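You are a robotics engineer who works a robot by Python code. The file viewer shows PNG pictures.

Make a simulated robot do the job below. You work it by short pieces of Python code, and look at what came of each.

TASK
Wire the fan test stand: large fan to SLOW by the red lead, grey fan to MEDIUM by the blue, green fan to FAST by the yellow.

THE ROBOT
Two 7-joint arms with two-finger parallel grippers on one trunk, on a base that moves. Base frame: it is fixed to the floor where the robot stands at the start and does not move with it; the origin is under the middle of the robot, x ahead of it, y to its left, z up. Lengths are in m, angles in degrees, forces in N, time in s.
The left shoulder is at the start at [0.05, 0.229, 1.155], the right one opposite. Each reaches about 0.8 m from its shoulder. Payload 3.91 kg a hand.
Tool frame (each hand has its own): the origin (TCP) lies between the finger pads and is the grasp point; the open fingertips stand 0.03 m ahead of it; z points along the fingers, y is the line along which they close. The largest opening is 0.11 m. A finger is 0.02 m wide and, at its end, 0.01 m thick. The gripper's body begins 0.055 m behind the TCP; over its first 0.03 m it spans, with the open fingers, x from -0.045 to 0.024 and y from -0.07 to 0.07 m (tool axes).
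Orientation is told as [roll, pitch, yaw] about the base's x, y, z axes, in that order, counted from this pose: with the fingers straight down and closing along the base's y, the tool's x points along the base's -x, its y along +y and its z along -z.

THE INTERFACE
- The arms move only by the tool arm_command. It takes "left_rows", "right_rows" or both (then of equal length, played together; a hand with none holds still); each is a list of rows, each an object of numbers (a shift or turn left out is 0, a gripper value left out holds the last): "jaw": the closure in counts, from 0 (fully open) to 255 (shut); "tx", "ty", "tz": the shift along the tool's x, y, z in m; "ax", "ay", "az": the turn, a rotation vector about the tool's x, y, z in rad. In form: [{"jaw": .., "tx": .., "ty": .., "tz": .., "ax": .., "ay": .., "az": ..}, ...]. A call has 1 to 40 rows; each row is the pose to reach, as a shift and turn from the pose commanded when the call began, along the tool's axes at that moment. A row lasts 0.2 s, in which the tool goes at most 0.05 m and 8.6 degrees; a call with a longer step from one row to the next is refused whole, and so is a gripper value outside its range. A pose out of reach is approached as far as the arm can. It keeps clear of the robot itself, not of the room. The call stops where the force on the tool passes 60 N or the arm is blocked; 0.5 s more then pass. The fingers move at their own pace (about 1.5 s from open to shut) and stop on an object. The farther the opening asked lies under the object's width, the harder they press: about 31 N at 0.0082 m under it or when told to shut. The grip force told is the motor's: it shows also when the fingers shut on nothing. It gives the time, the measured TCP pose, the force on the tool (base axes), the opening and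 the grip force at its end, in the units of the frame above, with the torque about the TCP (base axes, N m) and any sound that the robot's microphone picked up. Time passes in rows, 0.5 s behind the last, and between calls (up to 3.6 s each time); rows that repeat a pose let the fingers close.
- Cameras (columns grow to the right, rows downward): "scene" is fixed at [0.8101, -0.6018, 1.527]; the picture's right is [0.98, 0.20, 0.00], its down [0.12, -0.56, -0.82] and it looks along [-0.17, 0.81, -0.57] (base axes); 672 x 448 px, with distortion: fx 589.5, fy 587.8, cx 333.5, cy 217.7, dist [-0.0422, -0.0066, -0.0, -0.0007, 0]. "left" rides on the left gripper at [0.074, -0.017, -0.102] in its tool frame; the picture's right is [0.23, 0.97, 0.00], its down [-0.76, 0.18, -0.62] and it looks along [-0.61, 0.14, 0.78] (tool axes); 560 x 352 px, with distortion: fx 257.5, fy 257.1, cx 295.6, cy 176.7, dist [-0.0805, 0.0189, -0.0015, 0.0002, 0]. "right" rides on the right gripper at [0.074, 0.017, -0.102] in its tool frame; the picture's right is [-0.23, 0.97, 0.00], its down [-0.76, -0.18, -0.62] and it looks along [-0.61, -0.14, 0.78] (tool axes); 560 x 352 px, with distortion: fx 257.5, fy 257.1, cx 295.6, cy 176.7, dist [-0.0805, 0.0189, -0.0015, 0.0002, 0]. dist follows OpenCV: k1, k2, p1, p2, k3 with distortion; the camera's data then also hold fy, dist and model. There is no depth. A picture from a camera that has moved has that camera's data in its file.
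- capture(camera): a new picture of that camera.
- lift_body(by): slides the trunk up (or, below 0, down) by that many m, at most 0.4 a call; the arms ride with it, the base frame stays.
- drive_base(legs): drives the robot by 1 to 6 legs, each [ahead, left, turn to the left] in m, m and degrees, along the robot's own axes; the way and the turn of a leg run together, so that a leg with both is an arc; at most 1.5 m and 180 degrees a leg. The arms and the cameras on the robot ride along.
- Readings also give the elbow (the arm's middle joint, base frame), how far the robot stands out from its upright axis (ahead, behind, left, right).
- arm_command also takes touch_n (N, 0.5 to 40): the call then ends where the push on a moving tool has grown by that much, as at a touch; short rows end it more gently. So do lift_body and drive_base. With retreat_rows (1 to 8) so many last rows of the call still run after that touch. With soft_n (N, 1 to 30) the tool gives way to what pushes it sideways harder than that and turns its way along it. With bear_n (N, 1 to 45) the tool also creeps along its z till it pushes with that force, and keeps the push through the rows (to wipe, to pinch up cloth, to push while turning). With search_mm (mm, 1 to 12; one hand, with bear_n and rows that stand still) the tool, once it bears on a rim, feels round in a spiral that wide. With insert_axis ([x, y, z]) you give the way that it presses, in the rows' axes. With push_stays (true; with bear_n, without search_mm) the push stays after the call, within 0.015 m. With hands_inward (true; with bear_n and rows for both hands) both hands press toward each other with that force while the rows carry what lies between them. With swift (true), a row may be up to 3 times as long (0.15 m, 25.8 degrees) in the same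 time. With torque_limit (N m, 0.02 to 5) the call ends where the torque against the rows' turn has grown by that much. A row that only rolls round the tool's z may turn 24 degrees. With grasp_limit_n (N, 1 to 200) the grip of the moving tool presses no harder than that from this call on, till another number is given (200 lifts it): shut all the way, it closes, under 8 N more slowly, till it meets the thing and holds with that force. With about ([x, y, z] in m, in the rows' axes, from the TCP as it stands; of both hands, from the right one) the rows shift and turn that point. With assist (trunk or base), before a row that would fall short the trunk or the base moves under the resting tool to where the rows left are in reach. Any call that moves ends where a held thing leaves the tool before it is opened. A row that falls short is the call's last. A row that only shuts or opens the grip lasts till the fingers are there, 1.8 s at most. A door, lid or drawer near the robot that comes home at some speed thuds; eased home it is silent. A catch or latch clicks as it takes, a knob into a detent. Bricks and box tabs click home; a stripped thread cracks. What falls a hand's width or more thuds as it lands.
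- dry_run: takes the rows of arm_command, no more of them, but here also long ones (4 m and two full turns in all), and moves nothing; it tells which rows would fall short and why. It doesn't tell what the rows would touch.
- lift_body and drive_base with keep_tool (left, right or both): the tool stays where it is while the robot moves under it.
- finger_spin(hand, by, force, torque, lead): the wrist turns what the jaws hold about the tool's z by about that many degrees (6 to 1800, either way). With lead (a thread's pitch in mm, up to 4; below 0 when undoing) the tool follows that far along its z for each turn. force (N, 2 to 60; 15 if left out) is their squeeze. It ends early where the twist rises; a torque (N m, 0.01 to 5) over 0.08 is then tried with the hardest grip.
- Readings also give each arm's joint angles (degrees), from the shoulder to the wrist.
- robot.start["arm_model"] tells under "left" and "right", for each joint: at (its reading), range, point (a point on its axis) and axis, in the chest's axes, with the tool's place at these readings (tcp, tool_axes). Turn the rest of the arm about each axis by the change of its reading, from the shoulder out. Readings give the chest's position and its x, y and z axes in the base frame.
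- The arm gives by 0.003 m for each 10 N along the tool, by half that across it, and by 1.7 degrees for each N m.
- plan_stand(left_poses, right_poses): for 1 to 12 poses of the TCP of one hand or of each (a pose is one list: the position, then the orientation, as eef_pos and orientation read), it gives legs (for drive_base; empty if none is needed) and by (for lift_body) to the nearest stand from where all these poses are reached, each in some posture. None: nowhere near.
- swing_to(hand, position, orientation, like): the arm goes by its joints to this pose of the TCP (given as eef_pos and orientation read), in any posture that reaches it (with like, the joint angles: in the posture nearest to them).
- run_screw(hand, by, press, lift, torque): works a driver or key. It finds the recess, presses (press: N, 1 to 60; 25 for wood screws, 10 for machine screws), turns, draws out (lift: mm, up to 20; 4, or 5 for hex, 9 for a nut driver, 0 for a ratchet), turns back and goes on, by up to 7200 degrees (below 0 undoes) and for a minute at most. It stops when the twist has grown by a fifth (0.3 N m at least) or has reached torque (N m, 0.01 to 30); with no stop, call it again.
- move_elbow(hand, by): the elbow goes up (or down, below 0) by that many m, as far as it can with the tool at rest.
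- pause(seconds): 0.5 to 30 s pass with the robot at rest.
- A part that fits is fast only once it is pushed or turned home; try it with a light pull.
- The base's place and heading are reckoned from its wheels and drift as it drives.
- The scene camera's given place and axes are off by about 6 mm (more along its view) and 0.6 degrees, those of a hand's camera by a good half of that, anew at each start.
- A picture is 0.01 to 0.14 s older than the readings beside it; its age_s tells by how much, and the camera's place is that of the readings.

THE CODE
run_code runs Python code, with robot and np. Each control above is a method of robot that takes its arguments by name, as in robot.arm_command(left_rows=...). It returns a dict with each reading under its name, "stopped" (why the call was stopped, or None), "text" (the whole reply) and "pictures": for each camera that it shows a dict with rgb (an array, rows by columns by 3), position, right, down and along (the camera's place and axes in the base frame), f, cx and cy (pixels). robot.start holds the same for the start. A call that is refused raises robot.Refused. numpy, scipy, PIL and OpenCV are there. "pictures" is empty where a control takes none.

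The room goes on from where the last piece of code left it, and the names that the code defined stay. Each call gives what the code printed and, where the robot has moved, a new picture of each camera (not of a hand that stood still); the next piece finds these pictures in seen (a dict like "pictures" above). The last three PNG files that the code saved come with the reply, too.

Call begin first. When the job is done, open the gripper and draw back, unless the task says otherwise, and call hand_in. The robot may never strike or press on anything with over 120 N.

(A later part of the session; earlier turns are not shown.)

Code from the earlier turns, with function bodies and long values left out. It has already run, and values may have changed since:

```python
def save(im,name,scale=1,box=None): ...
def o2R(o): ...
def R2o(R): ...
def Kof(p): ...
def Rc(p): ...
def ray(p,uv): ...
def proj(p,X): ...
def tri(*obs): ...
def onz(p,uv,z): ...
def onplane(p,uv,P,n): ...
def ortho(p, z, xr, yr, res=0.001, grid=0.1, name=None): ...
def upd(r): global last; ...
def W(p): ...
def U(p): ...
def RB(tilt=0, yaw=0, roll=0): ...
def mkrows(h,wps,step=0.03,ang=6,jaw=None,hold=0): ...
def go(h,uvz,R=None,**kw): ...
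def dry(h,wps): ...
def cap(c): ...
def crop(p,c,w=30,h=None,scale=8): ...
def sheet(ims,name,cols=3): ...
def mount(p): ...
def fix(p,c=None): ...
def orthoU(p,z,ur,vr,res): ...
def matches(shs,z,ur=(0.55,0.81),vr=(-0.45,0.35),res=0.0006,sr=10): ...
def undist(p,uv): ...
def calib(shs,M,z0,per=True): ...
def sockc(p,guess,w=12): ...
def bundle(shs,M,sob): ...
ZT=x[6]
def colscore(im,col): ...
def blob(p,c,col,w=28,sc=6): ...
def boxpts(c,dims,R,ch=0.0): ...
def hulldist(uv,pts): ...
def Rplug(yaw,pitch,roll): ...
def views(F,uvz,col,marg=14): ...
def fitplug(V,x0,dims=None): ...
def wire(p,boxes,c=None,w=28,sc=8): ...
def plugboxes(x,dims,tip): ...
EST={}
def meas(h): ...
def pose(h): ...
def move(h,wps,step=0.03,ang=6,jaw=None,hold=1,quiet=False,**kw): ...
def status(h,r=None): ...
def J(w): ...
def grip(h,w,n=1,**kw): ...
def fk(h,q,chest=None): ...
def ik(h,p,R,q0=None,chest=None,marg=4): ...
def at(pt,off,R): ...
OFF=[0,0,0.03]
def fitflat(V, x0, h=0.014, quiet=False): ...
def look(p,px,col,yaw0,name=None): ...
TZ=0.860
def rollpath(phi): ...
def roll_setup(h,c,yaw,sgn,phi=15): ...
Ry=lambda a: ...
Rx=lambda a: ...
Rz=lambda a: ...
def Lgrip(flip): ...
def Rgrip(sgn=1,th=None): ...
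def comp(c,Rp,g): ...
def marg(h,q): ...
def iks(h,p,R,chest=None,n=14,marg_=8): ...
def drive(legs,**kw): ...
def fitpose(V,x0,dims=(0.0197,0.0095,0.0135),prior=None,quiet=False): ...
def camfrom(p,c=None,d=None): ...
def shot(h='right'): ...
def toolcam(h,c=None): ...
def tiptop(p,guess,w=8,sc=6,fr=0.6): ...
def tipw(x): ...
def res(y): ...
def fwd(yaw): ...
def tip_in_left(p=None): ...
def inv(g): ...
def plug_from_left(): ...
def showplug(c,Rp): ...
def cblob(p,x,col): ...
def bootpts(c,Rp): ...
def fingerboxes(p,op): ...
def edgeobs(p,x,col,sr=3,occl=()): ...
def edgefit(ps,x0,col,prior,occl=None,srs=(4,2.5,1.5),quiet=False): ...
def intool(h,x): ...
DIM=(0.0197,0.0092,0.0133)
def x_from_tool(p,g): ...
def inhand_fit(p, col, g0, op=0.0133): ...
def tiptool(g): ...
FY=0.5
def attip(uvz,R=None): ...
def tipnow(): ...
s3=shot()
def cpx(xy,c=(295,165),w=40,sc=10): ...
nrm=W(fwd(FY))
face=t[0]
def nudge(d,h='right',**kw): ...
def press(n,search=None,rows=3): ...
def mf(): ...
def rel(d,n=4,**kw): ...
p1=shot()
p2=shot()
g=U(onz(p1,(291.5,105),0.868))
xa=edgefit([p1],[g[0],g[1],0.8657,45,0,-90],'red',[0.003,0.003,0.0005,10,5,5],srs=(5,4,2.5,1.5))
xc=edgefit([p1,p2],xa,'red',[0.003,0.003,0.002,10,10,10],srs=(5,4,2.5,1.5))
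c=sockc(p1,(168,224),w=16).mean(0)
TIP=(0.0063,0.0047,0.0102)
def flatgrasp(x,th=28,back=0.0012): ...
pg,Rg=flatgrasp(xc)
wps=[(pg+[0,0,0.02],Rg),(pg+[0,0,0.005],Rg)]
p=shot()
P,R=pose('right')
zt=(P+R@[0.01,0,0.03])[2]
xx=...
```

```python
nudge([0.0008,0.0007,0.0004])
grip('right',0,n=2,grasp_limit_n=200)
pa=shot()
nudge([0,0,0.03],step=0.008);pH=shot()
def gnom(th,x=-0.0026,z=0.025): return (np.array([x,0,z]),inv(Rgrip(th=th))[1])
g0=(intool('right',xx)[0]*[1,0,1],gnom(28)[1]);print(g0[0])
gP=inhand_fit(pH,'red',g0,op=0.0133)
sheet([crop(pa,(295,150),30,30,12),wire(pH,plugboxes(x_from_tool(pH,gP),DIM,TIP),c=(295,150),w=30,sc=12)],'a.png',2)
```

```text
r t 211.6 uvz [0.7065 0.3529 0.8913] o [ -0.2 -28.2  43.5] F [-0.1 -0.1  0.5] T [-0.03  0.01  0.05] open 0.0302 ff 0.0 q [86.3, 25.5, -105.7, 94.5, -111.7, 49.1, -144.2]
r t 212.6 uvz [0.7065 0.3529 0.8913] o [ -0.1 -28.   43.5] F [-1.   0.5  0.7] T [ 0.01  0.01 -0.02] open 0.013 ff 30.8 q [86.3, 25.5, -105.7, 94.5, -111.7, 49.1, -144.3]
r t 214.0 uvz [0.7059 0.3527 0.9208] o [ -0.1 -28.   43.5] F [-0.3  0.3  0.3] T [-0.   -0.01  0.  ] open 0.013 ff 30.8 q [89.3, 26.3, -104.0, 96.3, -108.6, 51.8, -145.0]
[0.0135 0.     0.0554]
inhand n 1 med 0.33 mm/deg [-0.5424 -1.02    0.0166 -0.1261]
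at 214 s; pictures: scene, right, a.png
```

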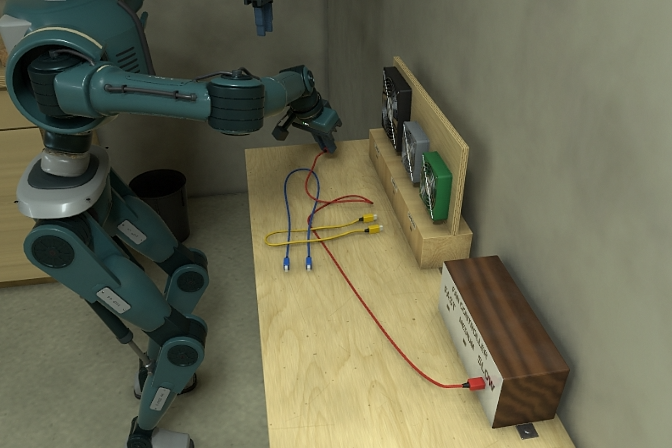

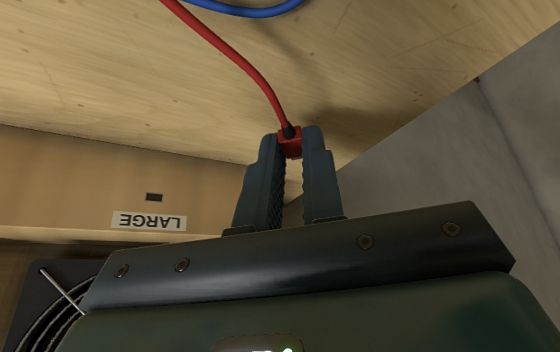

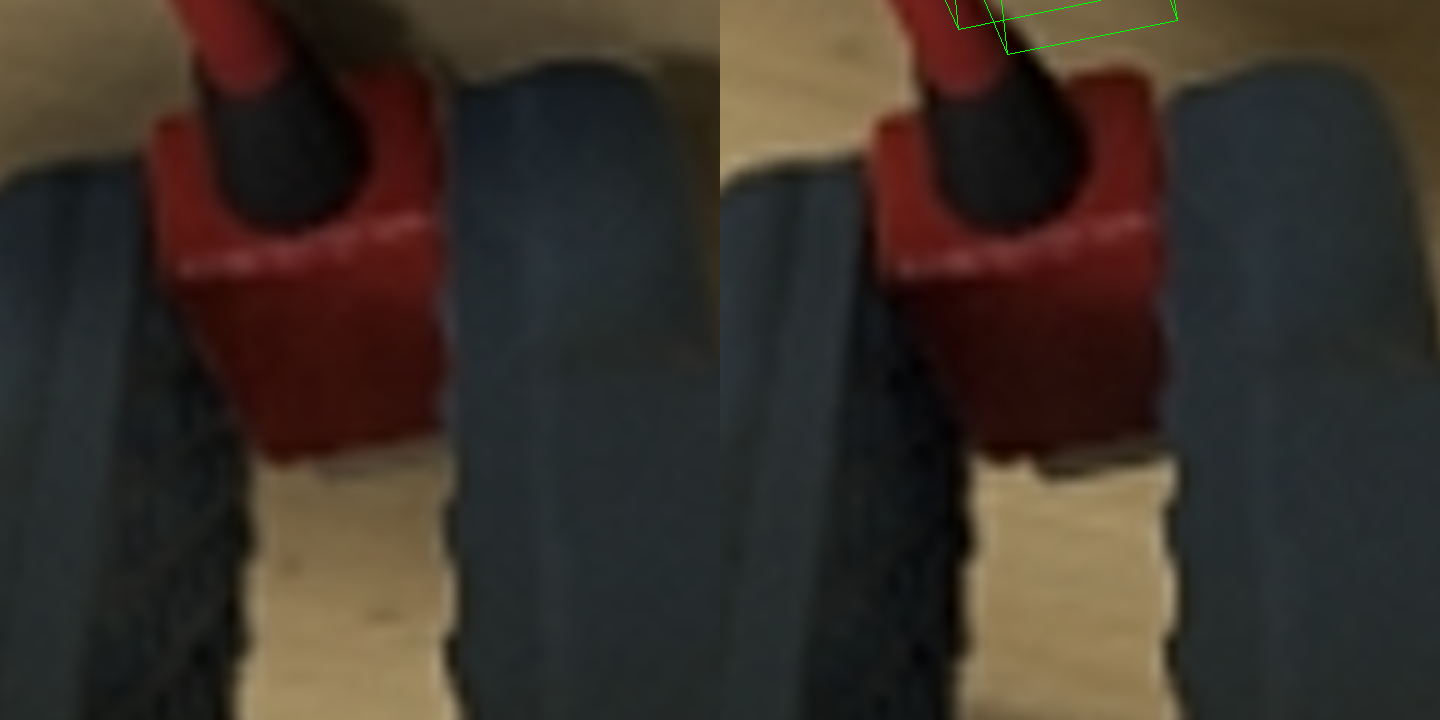

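```python
g0=((pa['R'].T@(W(xx[:3])-pa['tcp']))*[1,0,1],gnom(28)[1]);print(g0[0])
gP=inhand_fit(pH,'red',g0);gP=inhand_fit(pH,'red',gP)
def tilt_of(g): return np.degrees(np.arctan2(g[1][2,0],-g[1][0,0]))
print('tilt',tilt_of(gP),'tip',tiptool(gP))
save(wire(pH,plugboxes(x_from_tool(pH,gP),DIM,TIP),c=(295,145),w=30,sc=14),'a.png')
c=sockc(pH,(154,197),w=16).mean(0);print('LARGE',U(onz(pH,c,0.9028)),U(onplane(pH,c,W([0.8155,0.29,0.9]),nrm)))
```

```text
[-0.0003  0.      0.0292]
inhand n 43 med 0.36 mm/deg [ 0.6511 -1.0344 -0.519  -1.1138]
inhand n 44 med 0.35 mm/deg [ 0.5492 -0.8873 -0.2426 -0.9836]
tilt 27.238433980140055 tip [-0.0135 -0.001   0.0347]
LARGE [0.8166 0.2952 0.9028] [0.8155 0.2951 0.9032]
at 214 s; pictures: a.png
```

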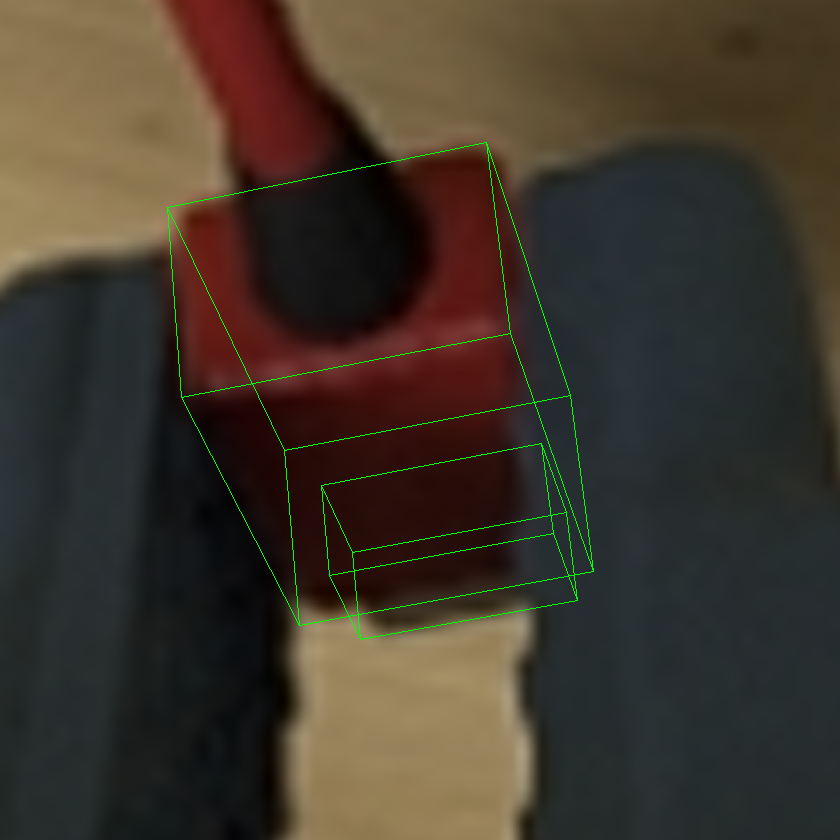

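```python
gP=(gP[0]*[1,0,1]+[0,-0.0003,0],gnom(28)[1]);Ri=RB(28,FY)
def probe(sv,su,sz=0.9028):
    global face,s3
    move('right',[attip([su-0.008,sv+0.003,sz-0.009])],step=0.008)
    r=move('right',[attip([su+0.008,sv+0.003,sz-0.009])],step=0.001,touch_n=3,hold=0)
    face=tipnow()[0];print('tip',tipnow());s3=shot();save(crop(s3,(295,165),40,40,10),'a.png');return r
wps=[attip([0.75,0.33,0.91],RB(28,20)),attip([0.785,0.298,0.895])];dry('right',wps);move('right',wps,step=0.012,ang=4);s2=shot()
probe(0.2952,0.8165);
```

```text
every row is in reach
r t 216.6 uvz [0.7574 0.2971 0.9199] o [  0.3 -28.    0.2] F [-0.5  0.2 -1.2] T [-0.02  0.02  0.04] open 0.013 ff 30.7 q [88.6, 23.5, -103.3, 88.9, -118.9, 66.4, -104.8]
r t 217.6 uvz [0.78   0.2981 0.9184] o [  0.2 -28.    0.4] F [0.2 0.2 0.3] T [-0.01  0.   -0.02] open 0.013 ff 30.5 q [88.0, 21.4, -102.8, 82.5, -117.2, 64.6, -109.1]
r t 220.0 uvz [0.7865 0.2977 0.9177] o [  0.2 -28.    0.4] F [-0.7 -0.5  1.6] T [ 0.   -0.02  0.03] open 0.013 ff 31.4 q [87.8, 20.7, -102.6, 80.7, -116.7, 64.2, -110.3]
STOPPED stopped in row 9 (right hand): the force on the tool changed by as much as was asked; the commanded pose now lies on the row's line, as far along as the tool got
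  >> stopped in row 9 (right hand): the force on the tool changed by as much as was asked; the commanded pose now lies on the row's line, as far along as the tool got
tip [0.8147 0.2977 0.8932]
at 220 s; pictures: scene, right, a.png
```

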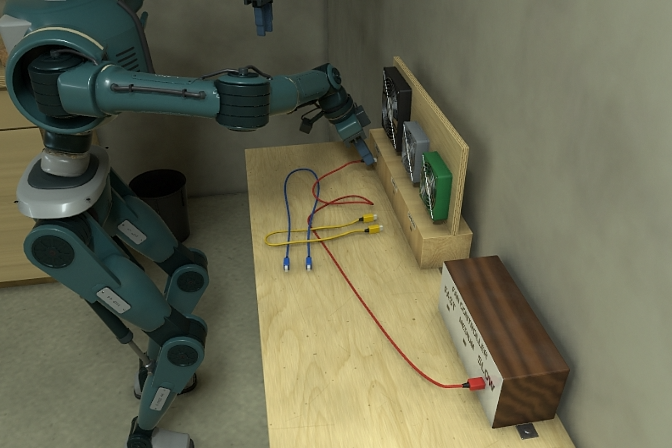

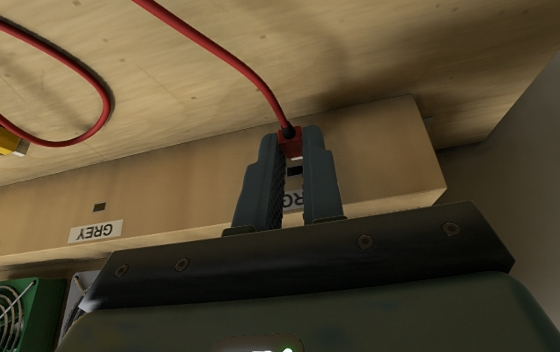

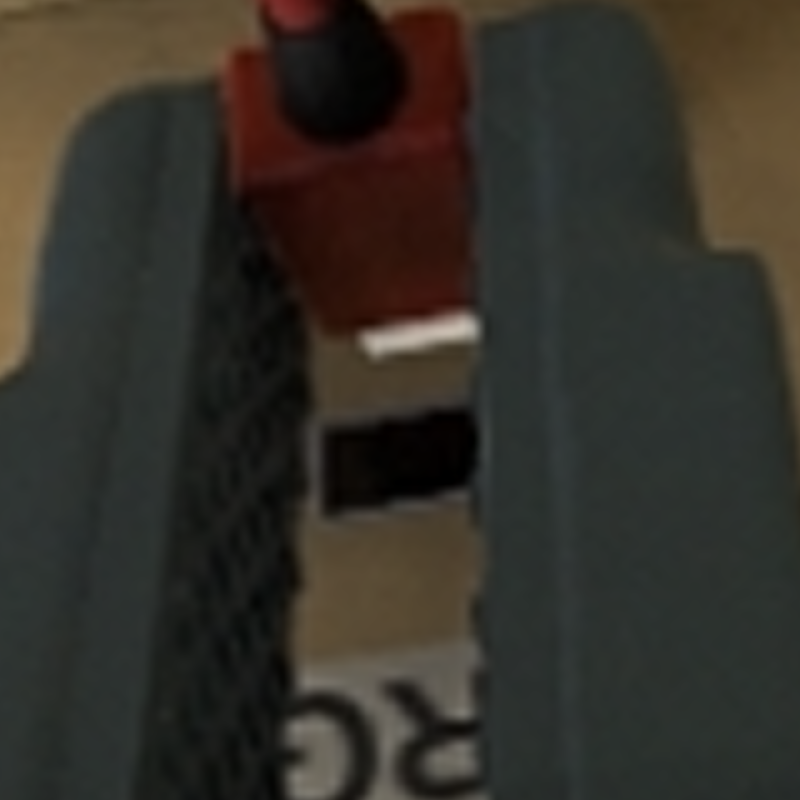

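```python
def align(sock_tr,tip_tr,dv=0.0005,dz=-0.0006):
    t=tipnow();f=lambda xy:U(onplane(s3,cpx(xy),W(t+[0.0003,0,0]),nrm))
    d=f(sock_tr)-f(tip_tr)+[0,dv,dz];print('offset mm',d*1e3)
    move('right',[attip(t+[-0.003,0,0]),attip(t+[-0.003,d[1],d[2]])],step=0.004,hold=2)
    a=shot()
    r=move('right',[attip(t+[0.004,d[1],d[2]])],step=0.001,touch_n=4,hold=0)
    print('tip',tipnow(),'depth mm',(tipnow()[0]-face)*1e3);b=shot();sheet([crop(a,(295,162),25,25,12),crop(b,(295,162),25,25,12)],'a.png',2)
align((325,517),(370,361))
```

```text
offset mm [ 0.0344 -3.4388  9.8707]
r t 221.2 uvz [0.7825 0.2953 0.9274] o [ -0.2 -27.8   0.7] F [0.2 0.  0.7] T [-0.02  0.01 -0.04] open 0.013 ff 31.4 q [88.9, 21.5, -102.4, 82.1, -116.1, 65.5, -110.4]
r t 222.4 uvz [0.7857 0.2953 0.9278] o [ -0.2 -27.8   0.7] F [-1.  -0.8  0.3] T [-0.01  0.   -0.05] open 0.013 ff 31.3 q [88.9, 21.4, -102.4, 81.8, -116.0, 65.5, -110.7]
STOPPED stopped in row 3 (right hand): the force on the tool changed by as much as was asked; the commanded pose now lies on the row's line, as far along as the tool got
  >> stopped in row 3 (right hand): the force on the tool changed by as much as was asked; the commanded pose now lies on the row's line, as far along as the tool got
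tip [0.8138 0.2953 0.9032] depth mm -0.8866746465048259
at 222 s; pictures: scene, right, a.png
```

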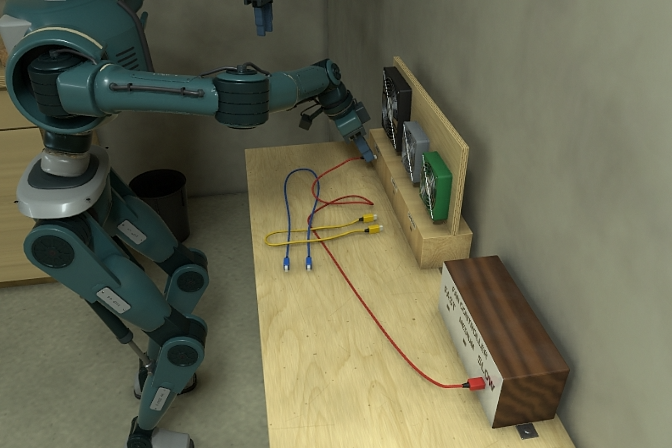

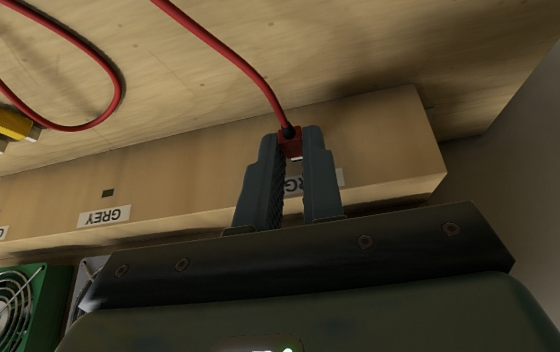

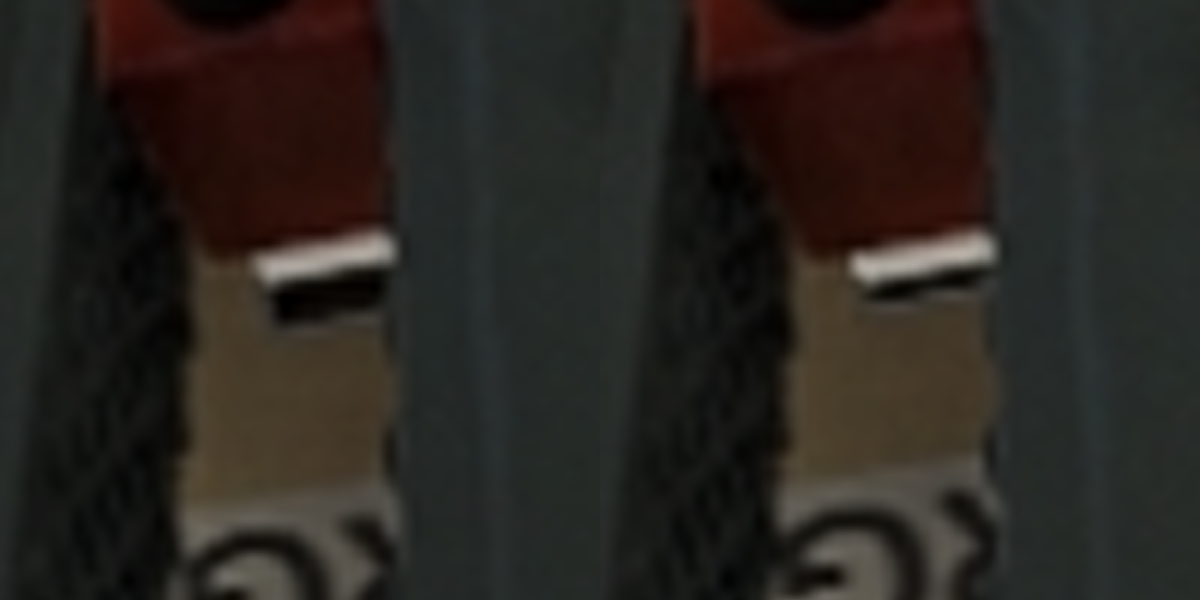

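```python
nudge([-0.0005,0.0004,0.0003],hold=2)
r=press(12,2)
s7=shot();sheet([crop(s7,(295,155),30,30,10),crop(cap('scene'),(372,158),30,30,10)],'a.png',2)
```

```text
r t 223.2 uvz [0.7837 0.2955 0.9273] o [ -0.2 -27.8   0.7] F [ 0.1 -0.3 -0.9] T [-0.02 -0.02  0.01] open 0.013 ff 30.8 q [88.9, 21.5, -102.4, 82.1, -116.0, 65.5, -110.5]
r t 226.6 uvz [0.7935 0.2966 0.9296] o [ -0.4 -24.8   0.8] F [-2.9 -0.5  0.8] T [-0.03  0.04  0.03] open 0.013 ff 31.0 q [88.7, 19.5, -101.2, 76.4, -111.2, 66.4, -116.1]
STOPPED stopped in row 3 (right hand): it sank and bears again, or is held from two sides; the commanded pose is now the measured one
  >> the right tool went since the first touch: [0.0057, 0.0026, 0.0012]
  >> heard: snap
  >> stopped in row 3 (right hand): it sank and bears again, or is held from two sides; the commanded pose is now the measured one
tip [0.8203 0.2965 0.9036] depth mm 5.6
at 227 s; pictures: scene, right, a.png
```

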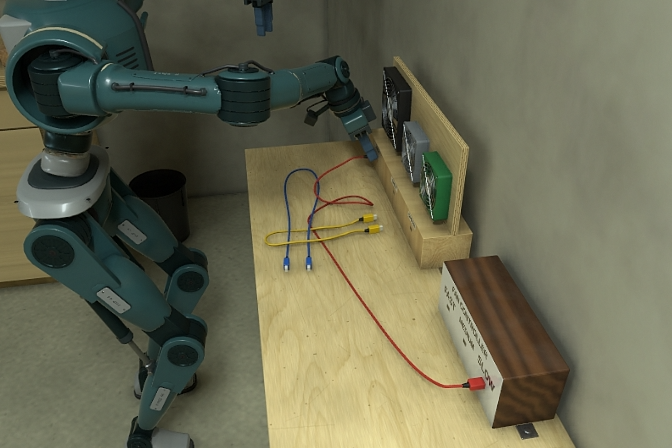

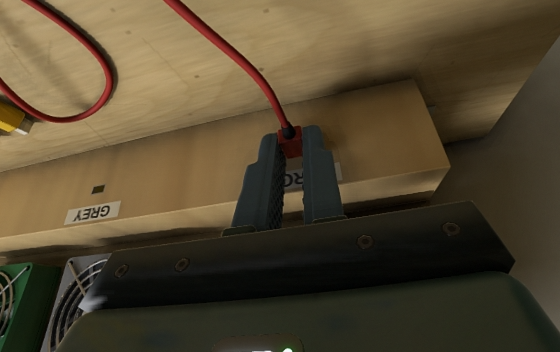

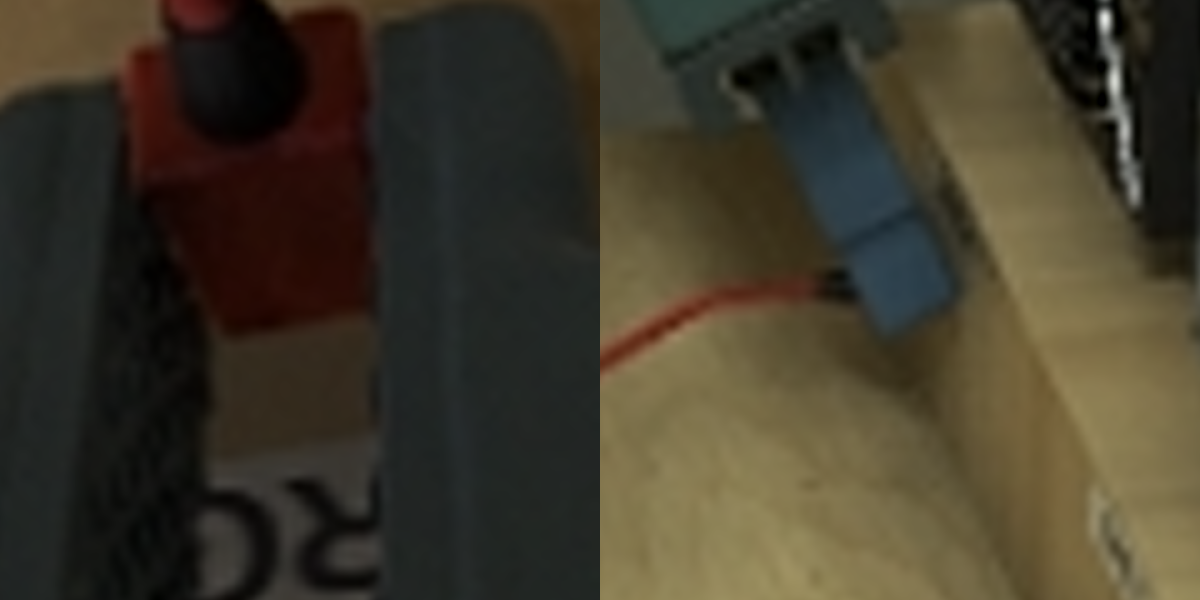

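```python
def pull_release():
    a=shot();n=0
    rel([-0.001,0,0])
    for i in range(7):
        rel([-0.0004,0,0]);n+=1
        if mf()[0]>1.8: break
    b=shot();held=mf()[0]>1.8
    print('held',held)
    if not held: return a,b
    rel([0.001+0.0004*n+0.0005,0,0]);rel([-0.0012,0,0])
    grip('right',0.03);EST.pop('right');P,R=pose('right')
    move('right',[(P+W([-0.003,0,0.002]),R),(P+W([-0.02,0,0.04]),R)],step=0.008,quiet=True)
    move('right',[(P+W([-0.045,0,0.055]),RB(10,0))],jaw=J(0.07),hold=3)
    return a,b
a,b=pull_release();p=shot()
sheet([crop(a,(295,155),30,30,8),crop(b,(295,155),30,30,8),crop(cap('scene'),(372,158),30,30,8)],'a.png',3)
```

```text
[-0.5 -0.7  1.8] [0.7934 0.2967 0.9295] None []
[-0.  -0.1  2.2] [0.7933 0.2967 0.9295] None []
[2.6 0.2 2.5] [0.7933 0.2967 0.9294] None []
held True
[-1.8 -0.3  2.7] [0.7934 0.2967 0.9295] None []
[ 0.5 -0.2  2.4] [0.7933 0.2967 0.9295] None []
r t 231.9 uvz [0.7927 0.2948 0.9279] o [ -0.4 -24.9   0.8] F [-0.3  0.4 -0.3] T [ 0.   -0.02  0.01] open 0.03 ff 0.2 q [88.6, 19.5, -101.2, 76.6, -111.4, 66.3, -115.8]
r t 234.9 uvz [0.7481 0.2962 0.983 ] o [  0.2 -10.1   0.1] F [-0.2  0.1  0.3] T [-0.02  0.01  0.  ] open 0.0698 ff 0.0 q [93.6, 20.7, -95.8, 77.9, -94.3, 80.8, -121.6]
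at 235 s; pictures: scene, right, a.png
```

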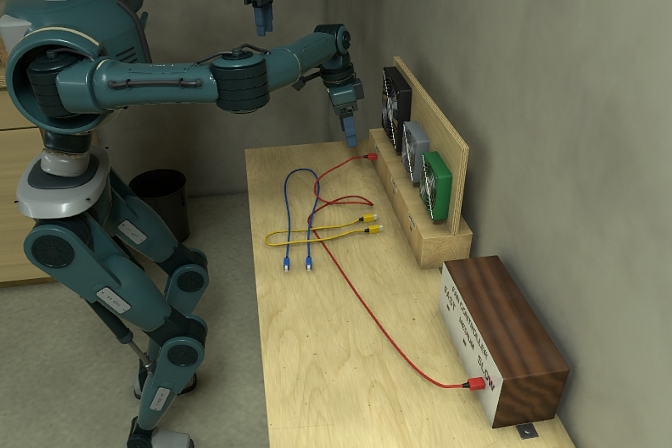

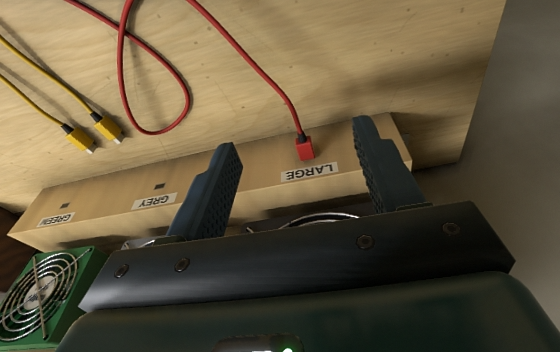

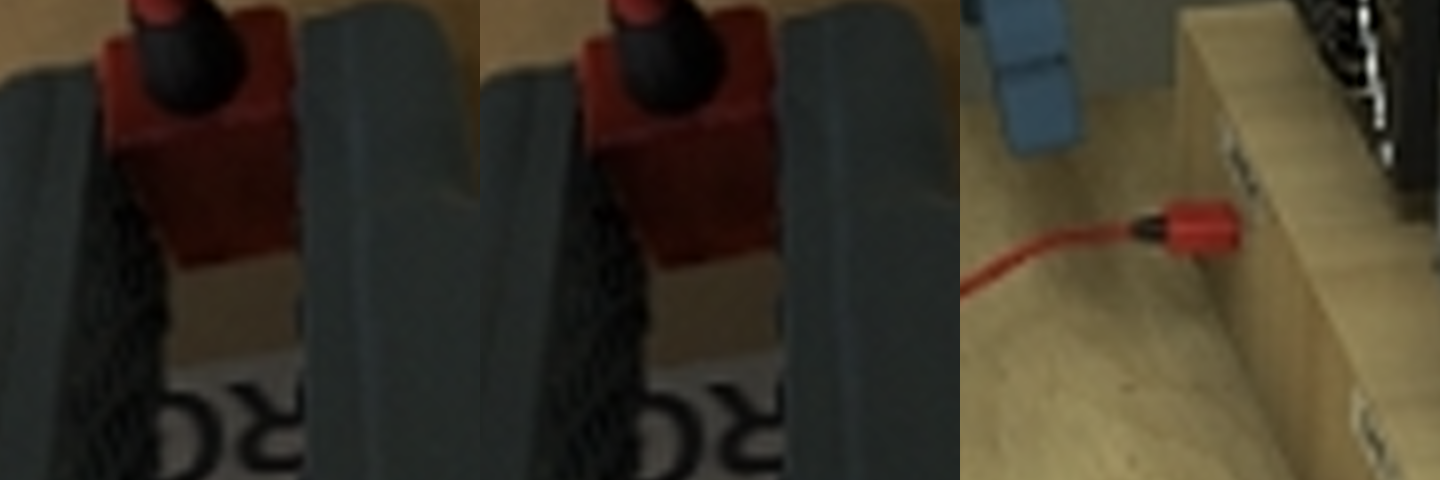

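```python
go('right',[0.66,0.27,1.02],RB(0,0),jaw=0,quiet=True)
drive([[0,-0.15,0]])
go('right',[0.68,0.17,0.97],RB(0,0));pa=shot()
go('right',[0.66,0.04,0.97],RB(0,0));pb=shot()
save(pa,'a.png',2);save(pb,'b.png',2)
```

```text
stopped None base [0.1848 0.2127 0.    ] 21.5 chest [0.1891 0.218  1.1715]
r t 239.4 uvz [0.6798 0.1691 0.9689] o [-0.1  0.  -0.2] F [ 0.2 -0.3 -0.2] T [-0.01  0.01  0.01] open 0.1101 ff 0.1 q [91.7, 20.2, -94.6, 85.4, -88.0, 86.2, -114.2]
r t 241.0 uvz [0.6599 0.0394 0.9683] o [0.1 0.2 0. ] F [0.3 0.1 0.1] T [-0.03 -0.01 -0.01] open 0.1101 ff 0.0 q [91.8, 42.8, -94.6, 100.0, -89.2, 86.4, -122.2]
at 241 s; pictures: scene, right, left, a.png, b.png
```

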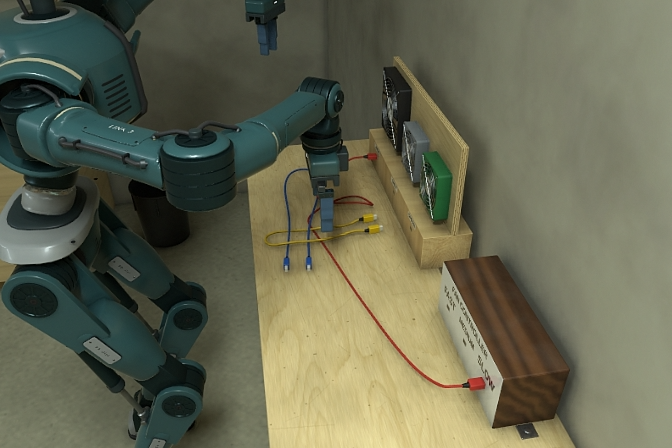

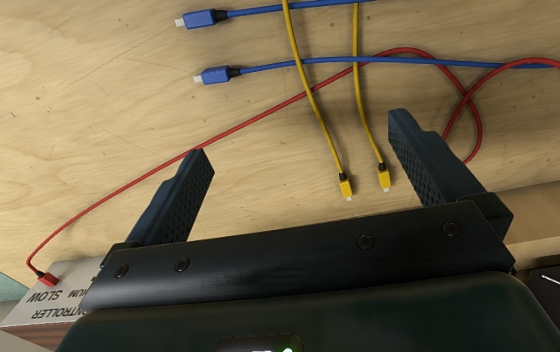

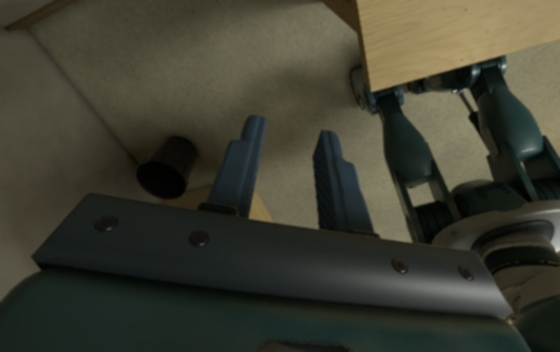

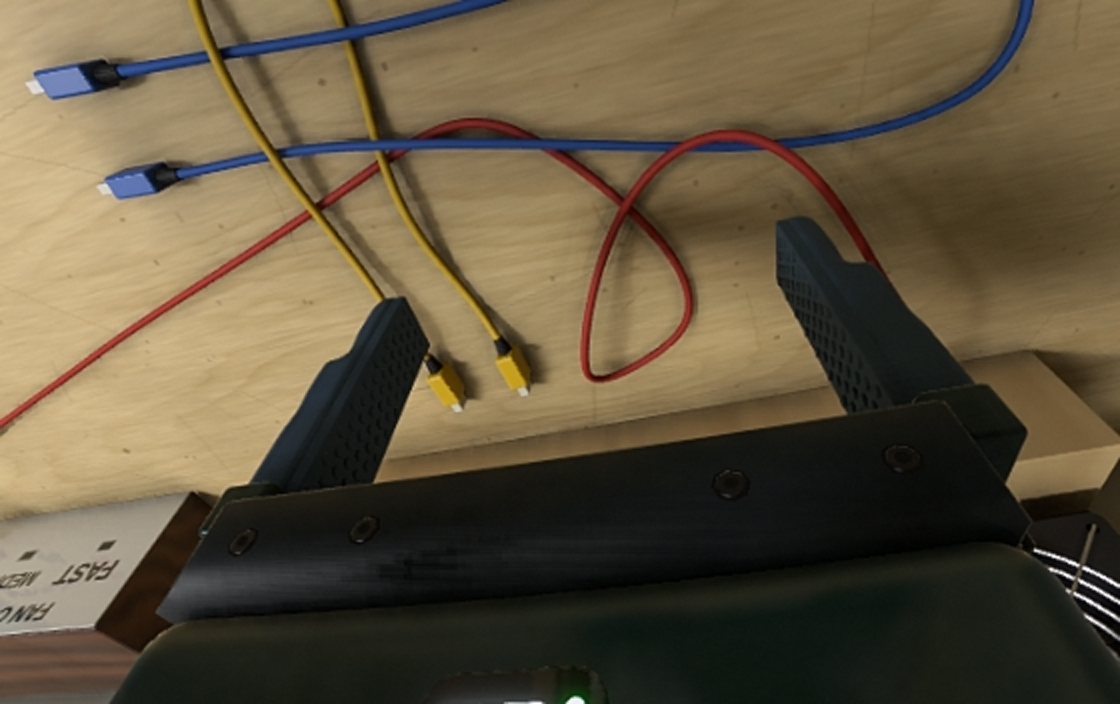

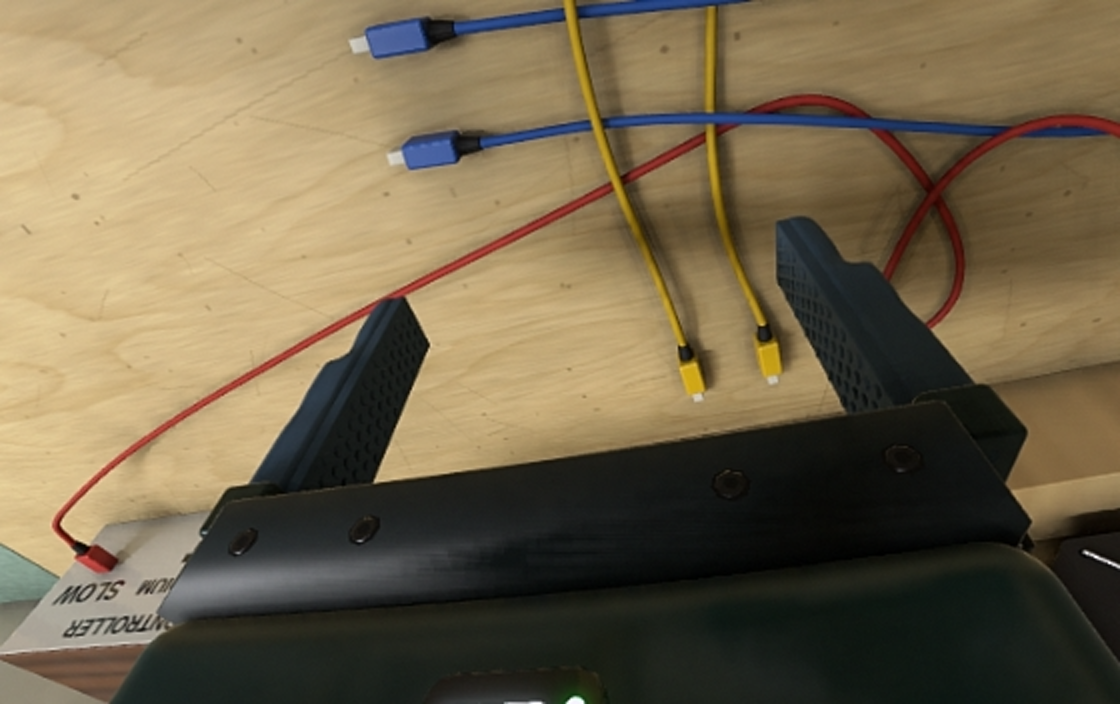

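```python
go('right',[0.66,0.10,1.02],RB(10,0),quiet=True)
drive([[0.01,-0.19,0]])
wps=[(W([0.72,0.04,0.96]),RB(12,0)),(W([0.76,0.055,0.925]),RB(12,0))];dry('right',wps);move('right',wps,jaw=J(0.028))
p=shot();save(p,'a.png',3,(180,30,420,230))
```

```text
stopped None base [0.2029 0.0256 0.    ] 21.8 chest [0.1992 0.0267 1.1747]
every row is in reach
r t 246.7 uvz [0.7596 0.0537 0.9258] o [  0.2 -11.9  -0.2] F [0.9 0.6 0.6] T [0.01 0.03 0.02] open 0.0281 ff 0.0 q [86.4, 3.9, -96.7, 64.5, -101.0, 76.7, -116.2]
at 247 s; pictures: scene, right, left, a.png
```

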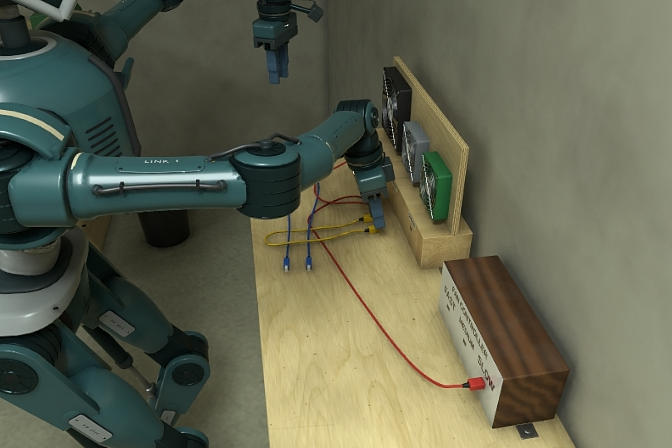

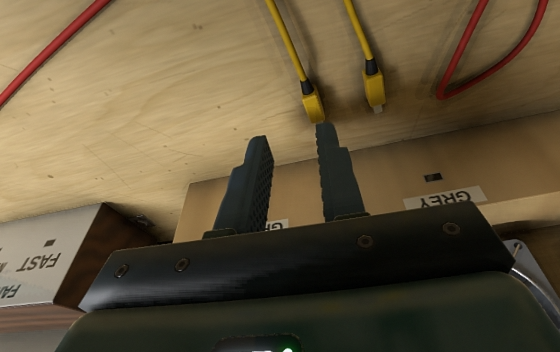

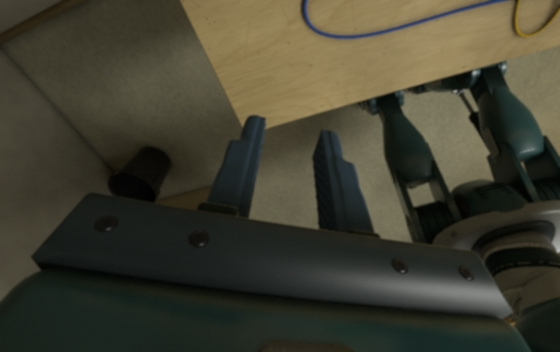

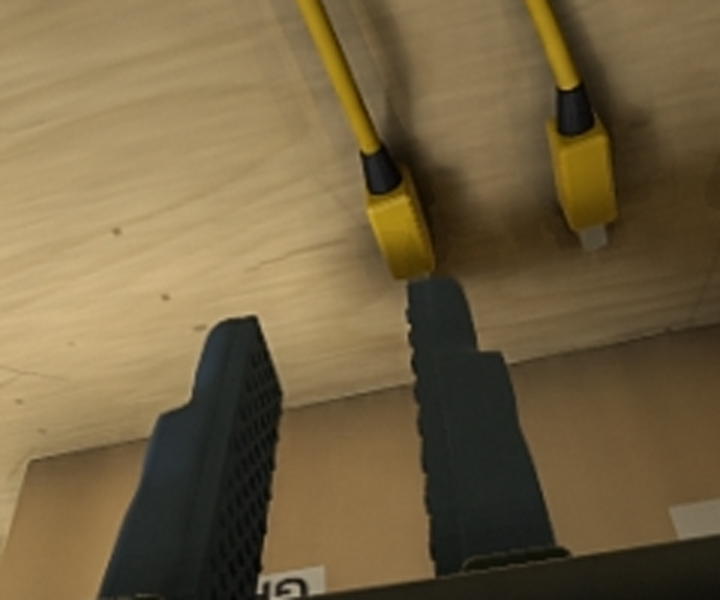

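```python
g=U(onz(p,(313.5,105),0.8675));xA=edgefit([p],[*g,5,0,0],'yellow',[0.003,0.003,0.0003,8,0.5,0.5],srs=(4,2.5,1.5))
g=U(onz(p,(374,88),0.8675));xB=edgefit([p],[*g,3,0,0],'yellow',[0.003,0.003,0.0003,8,0.5,0.5],srs=(4,2.5,1.5))
sheet([wire(p,plugboxes(x_,DIM,TIP),w=30) for x_ in (xA,xB)],'a.png',2)
print('GREY',U(onz(p,sockc(p,(433,177),w=16).mean(0),0.9028)))
def bodygrasp(h,x,R,zt=0.004):
    tgt=at([x[0],x[1],TZ+zt],OFF,R)
    move(h,[(tgt+[0,0,0.025],R)],jaw=J(0.026),hold=2,quiet=True)
    r=move(h,[(tgt,R)],step=0.006,touch_n=3)
    if r['stopped']: return False
    grip(h,0,n=2,grasp_limit_n=20);return True
RA=RB(12,xA[3]);ok=bodygrasp('right',xA,RA,0.005)
if ok: nudge([-0.01,0,0.04],step=0.01)
```

```text
edgefit pts [64] med 0.45 [ 0.7625  0.0684  0.8675 11.052  -0.0022 -0.1632]
edgefit pts [64] med 0.38 [ 0.7584  0.1084  0.8675  2.7488 -0.0351 -0.2957]
GREY [0.816  0.1415 0.9028]
r t 249.1 uvz [0.757  0.0667 0.8944] o [  0.  -11.9  11. ] F [0.4 0.4 0.1] T [-0.04  0.01  0.  ] open 0.0259 ff 0.1 q [83.3, 2.4, -98.0, 62.6, -101.9, 72.2, -126.9]
r t 250.5 uvz [0.7569 0.0667 0.8944] o [  0.  -11.9  11. ] F [ 0.2  0.3 -1. ] T [ 0.02 -0.02  0.  ] open 0.0089 ff 20.8 q [83.3, 2.4, -98.0, 62.6, -101.9, 72.2, -126.9]
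r t 252.1 uvz [0.7468 0.0679 0.9337] o [  0.  -11.9  11. ] F [ 0.5  0.9 -0.1] T [ 0.01 -0.01 -0.05] open 0.0089 ff 20.4 q [87.2, 4.2, -96.2, 67.9, -100.0, 76.1, -124.5]
at 252 s; pictures: scene, right, a.png
```

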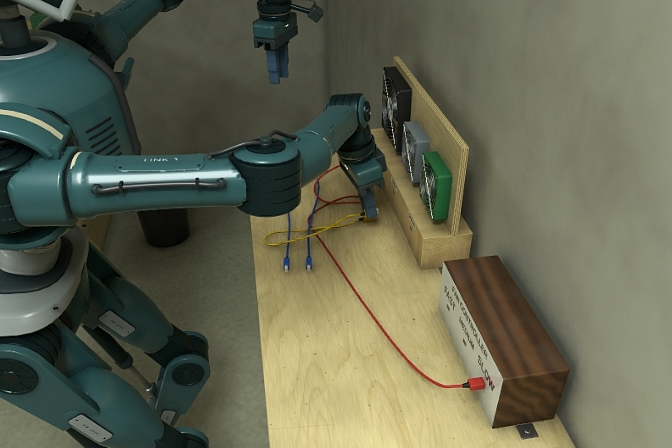

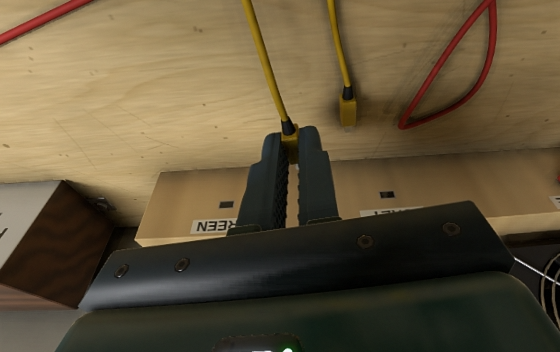

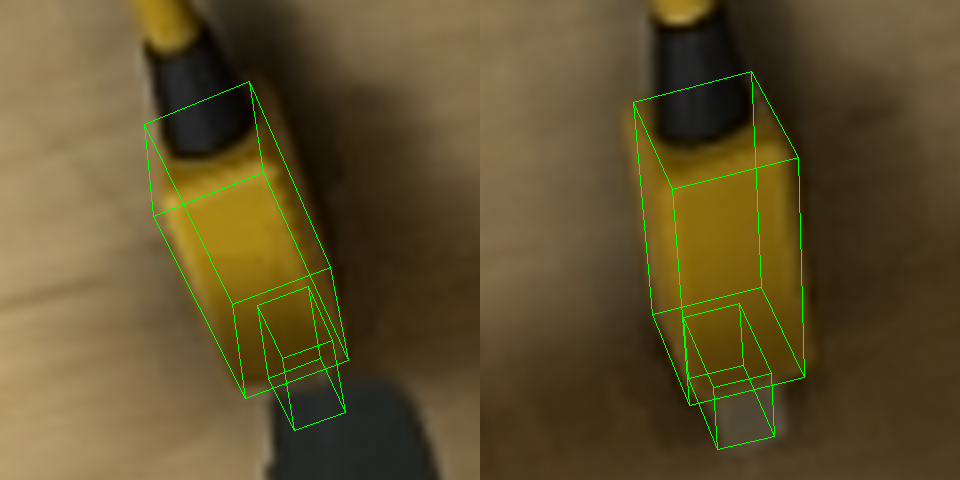

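```python
wps=[(W([0.72,0.0,0.97]),RB(12,-25)),(W([0.655,-0.07,0.975]),RB(12,-55))];dry('right',wps);move('right',wps,step=0.012,ang=4);sa=cap('scene')
wps=[(W([0.55,-0.10,0.965]),RB(12,-90))];dry('right',wps);move('right',wps,step=0.012,ang=4);sb=cap('scene')
go('left',[0.64,0.16,1.02],RB(0,100),jaw=0);pl=shot('left')
save(pl,'a.png',2)
```

```text
every row is in reach
r t 256.1 uvz [ 0.6548 -0.0712  0.9763] o [ -0.1 -12.  -54.8] F [-0.3  1.  -0.6] T [ 0.   -0.02  0.01] open 0.0089 ff 20.6 q [92.5, 27.4, -95.3, 102.3, -97.8, 93.3, -49.4]
every row is in reach
r t 258.6 uvz [ 0.5506 -0.1001  0.9662] o [  0.3 -12.  -89.7] F [ 0.2  0.7 -0.5] T [ 0.02  0.02 -0.02] open 0.0089 ff 20.5 q [90.3, 34.9, -95.4, 122.3, -93.2, 97.4, -1.9]
l t 260.9 uvz [0.639  0.1618 1.0205] o [  0.2  -0.2 100. ] F [0.2 1.1 0.6] T [-0.01  0.03  0.02] open 0.1097 ff 0.1 q [102.6, 36.2, -99.0, 104.3, -80.5, 86.3, -13.9]
at 261 s; pictures: scene, right, left, a.png
```

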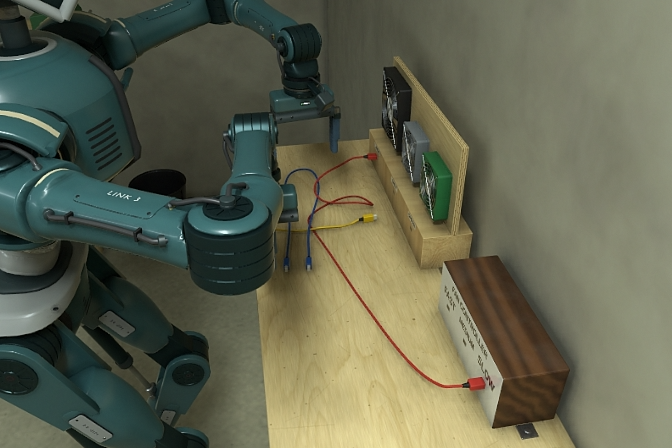

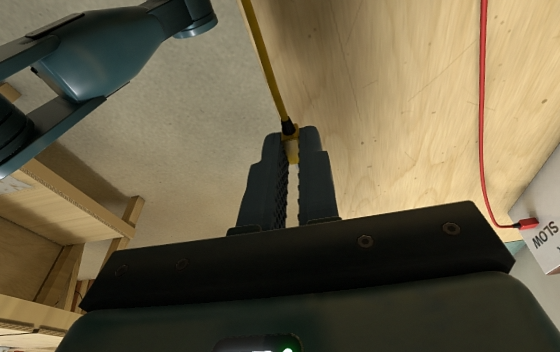

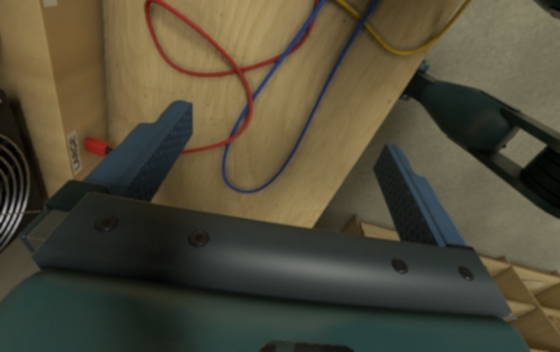

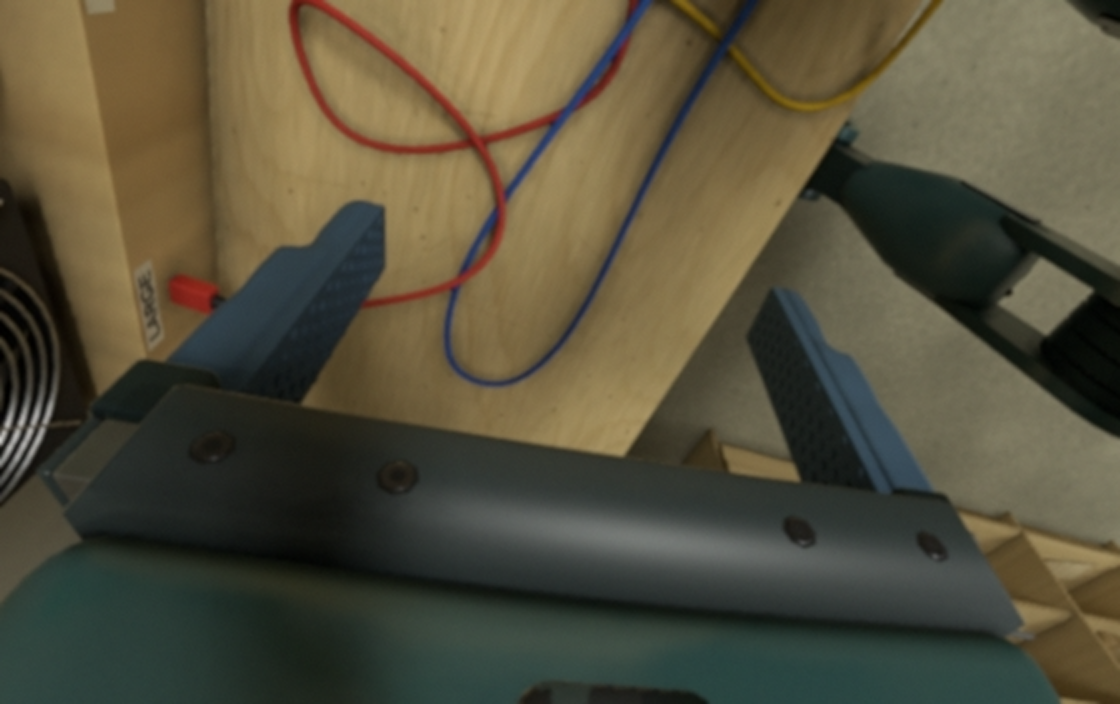

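```python
print('edge',[U(onz(pl,q,ZT)) for q in [(425,53),(370,145),(315,227)]],'apex',U(onz(pl,(402,53),ZT+0.002)))
R=RB(12,-80);tg=at([0.578,-0.135,TZ+0.005],OFF,R)
wps=[(at([0.548,-0.13,TZ+0.03],OFF,RB(12,-90)),RB(12,-90)),(tg+[0,0,0.006],R)];dry('right',wps);move('right',wps,step=0.01,ang=4)
move('right',[(tg-[0,0,0.003],R)],step=0.001,touch_n=2.5,hold=0)
grip('right',0.03);nudge([0,0,0.04],step=0.012)
go('right',[0.60,-0.22,1.02],RB(15,-40),quiet=True)
go('right',[0.60,-0.33,1.06],RB(25,0))
```

```text
edge [array([0.5289, 0.0954, 0.8609]), array([0.521 , 0.2051, 0.8609]), array([0.5166, 0.3648, 0.8609])] apex [0.5503 0.1046 0.8629]
every row is in reach
r t 263.4 uvz [ 0.5787 -0.1294  0.8999] o [ -0.1 -12.  -80. ] F [ 0.2  0.2 -0.4] T [-0.01  0.04  0.05] open 0.0089 ff 20.7 q [84.7, 38.8, -101.4, 118.0, -104.4, 90.5, -18.2]
r t 265.6 uvz [ 0.5785 -0.1293  0.8948] o [  0. -12. -80.] F [-0.7  0.3 -0.2] T [ 0.01 -0.03 -0.01] open 0.0089 ff 21.1 q [84.2, 38.8, -101.8, 117.8, -105.2, 90.0, -18.1]
STOPPED stopped in row 9 (right hand): the force on the tool changed by as much as was asked; the commanded pose now lies on the row's line, as far along as the tool got
  >> stopped in row 9 (right hand): the force on the tool changed by as much as was asked; the commanded pose now lies on the row's line, as far along as the tool got
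r t 266.1 uvz [ 0.5784 -0.1293  0.8948] o [  0. -12. -80.] F [-0.7 -0.2 -0.2] T [ 0.03  0.01 -0.02] open 0.0298 ff 0.1 q [84.2, 38.8, -101.8, 117.8, -105.2, 90.0, -18.1]
r t 267.5 uvz [ 0.5776 -0.13    0.9336] o [  0. -12. -80.] F [-0.2  0.1 -0.3] T [-0.   -0.01 -0.01] open 0.0298 ff 0.0 q [88.0, 39.6, -98.4, 119.6, -100.0, 93.8, -18.4]
r t 271.5 uvz [ 0.6004 -0.3286  1.0602] o [  0.3 -25.2  -0.2] F [-0.4  0.3 -0.6] T [-0.    0.02  0.  ] open 0.0298 ff 0.0 q [101.3, 88.4, -88.4, 128.7, -98.3, 80.7, -138.2]
at 272 s; pictures: scene, right
```

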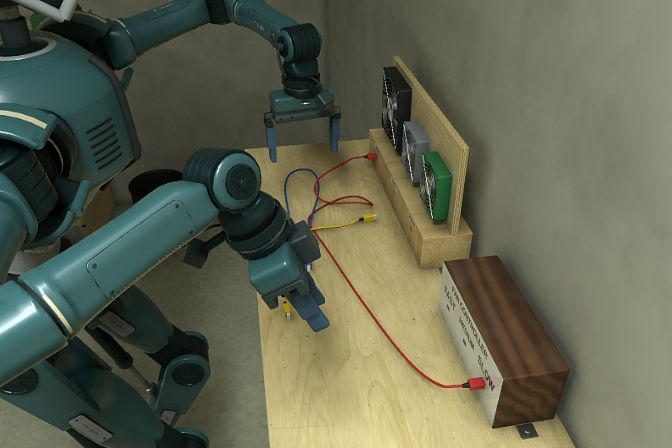

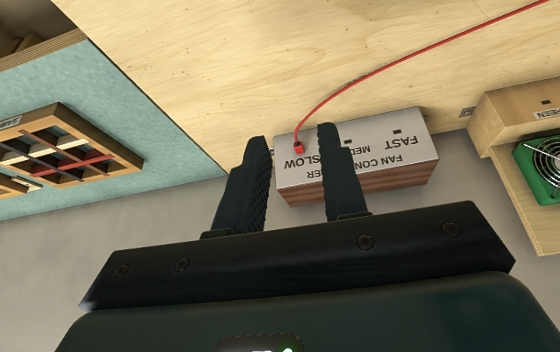

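```python
wps=[(W([0.63,-0.03,0.97]),RB(0,92)),(W([0.628,-0.04,0.925]),RB(0,92))];dry('left',wps);move('left',wps,jaw=J(0.05))
p=shot('left');save(p,'a.png',3,(170,20,450,230))
```

```text
every row is in reach
l t 273.8 uvz [ 0.6283 -0.0397  0.926 ] o [ 0.2  0.  92.1] F [ 0.4 -0.4  0. ] T [-0.   -0.01 -0.02] open 0.0498 ff 0.1 q [92.1, 0.5, -103.3, 81.7, -85.8, 77.4, -8.3]
at 274 s; pictures: scene, left, a.png
```

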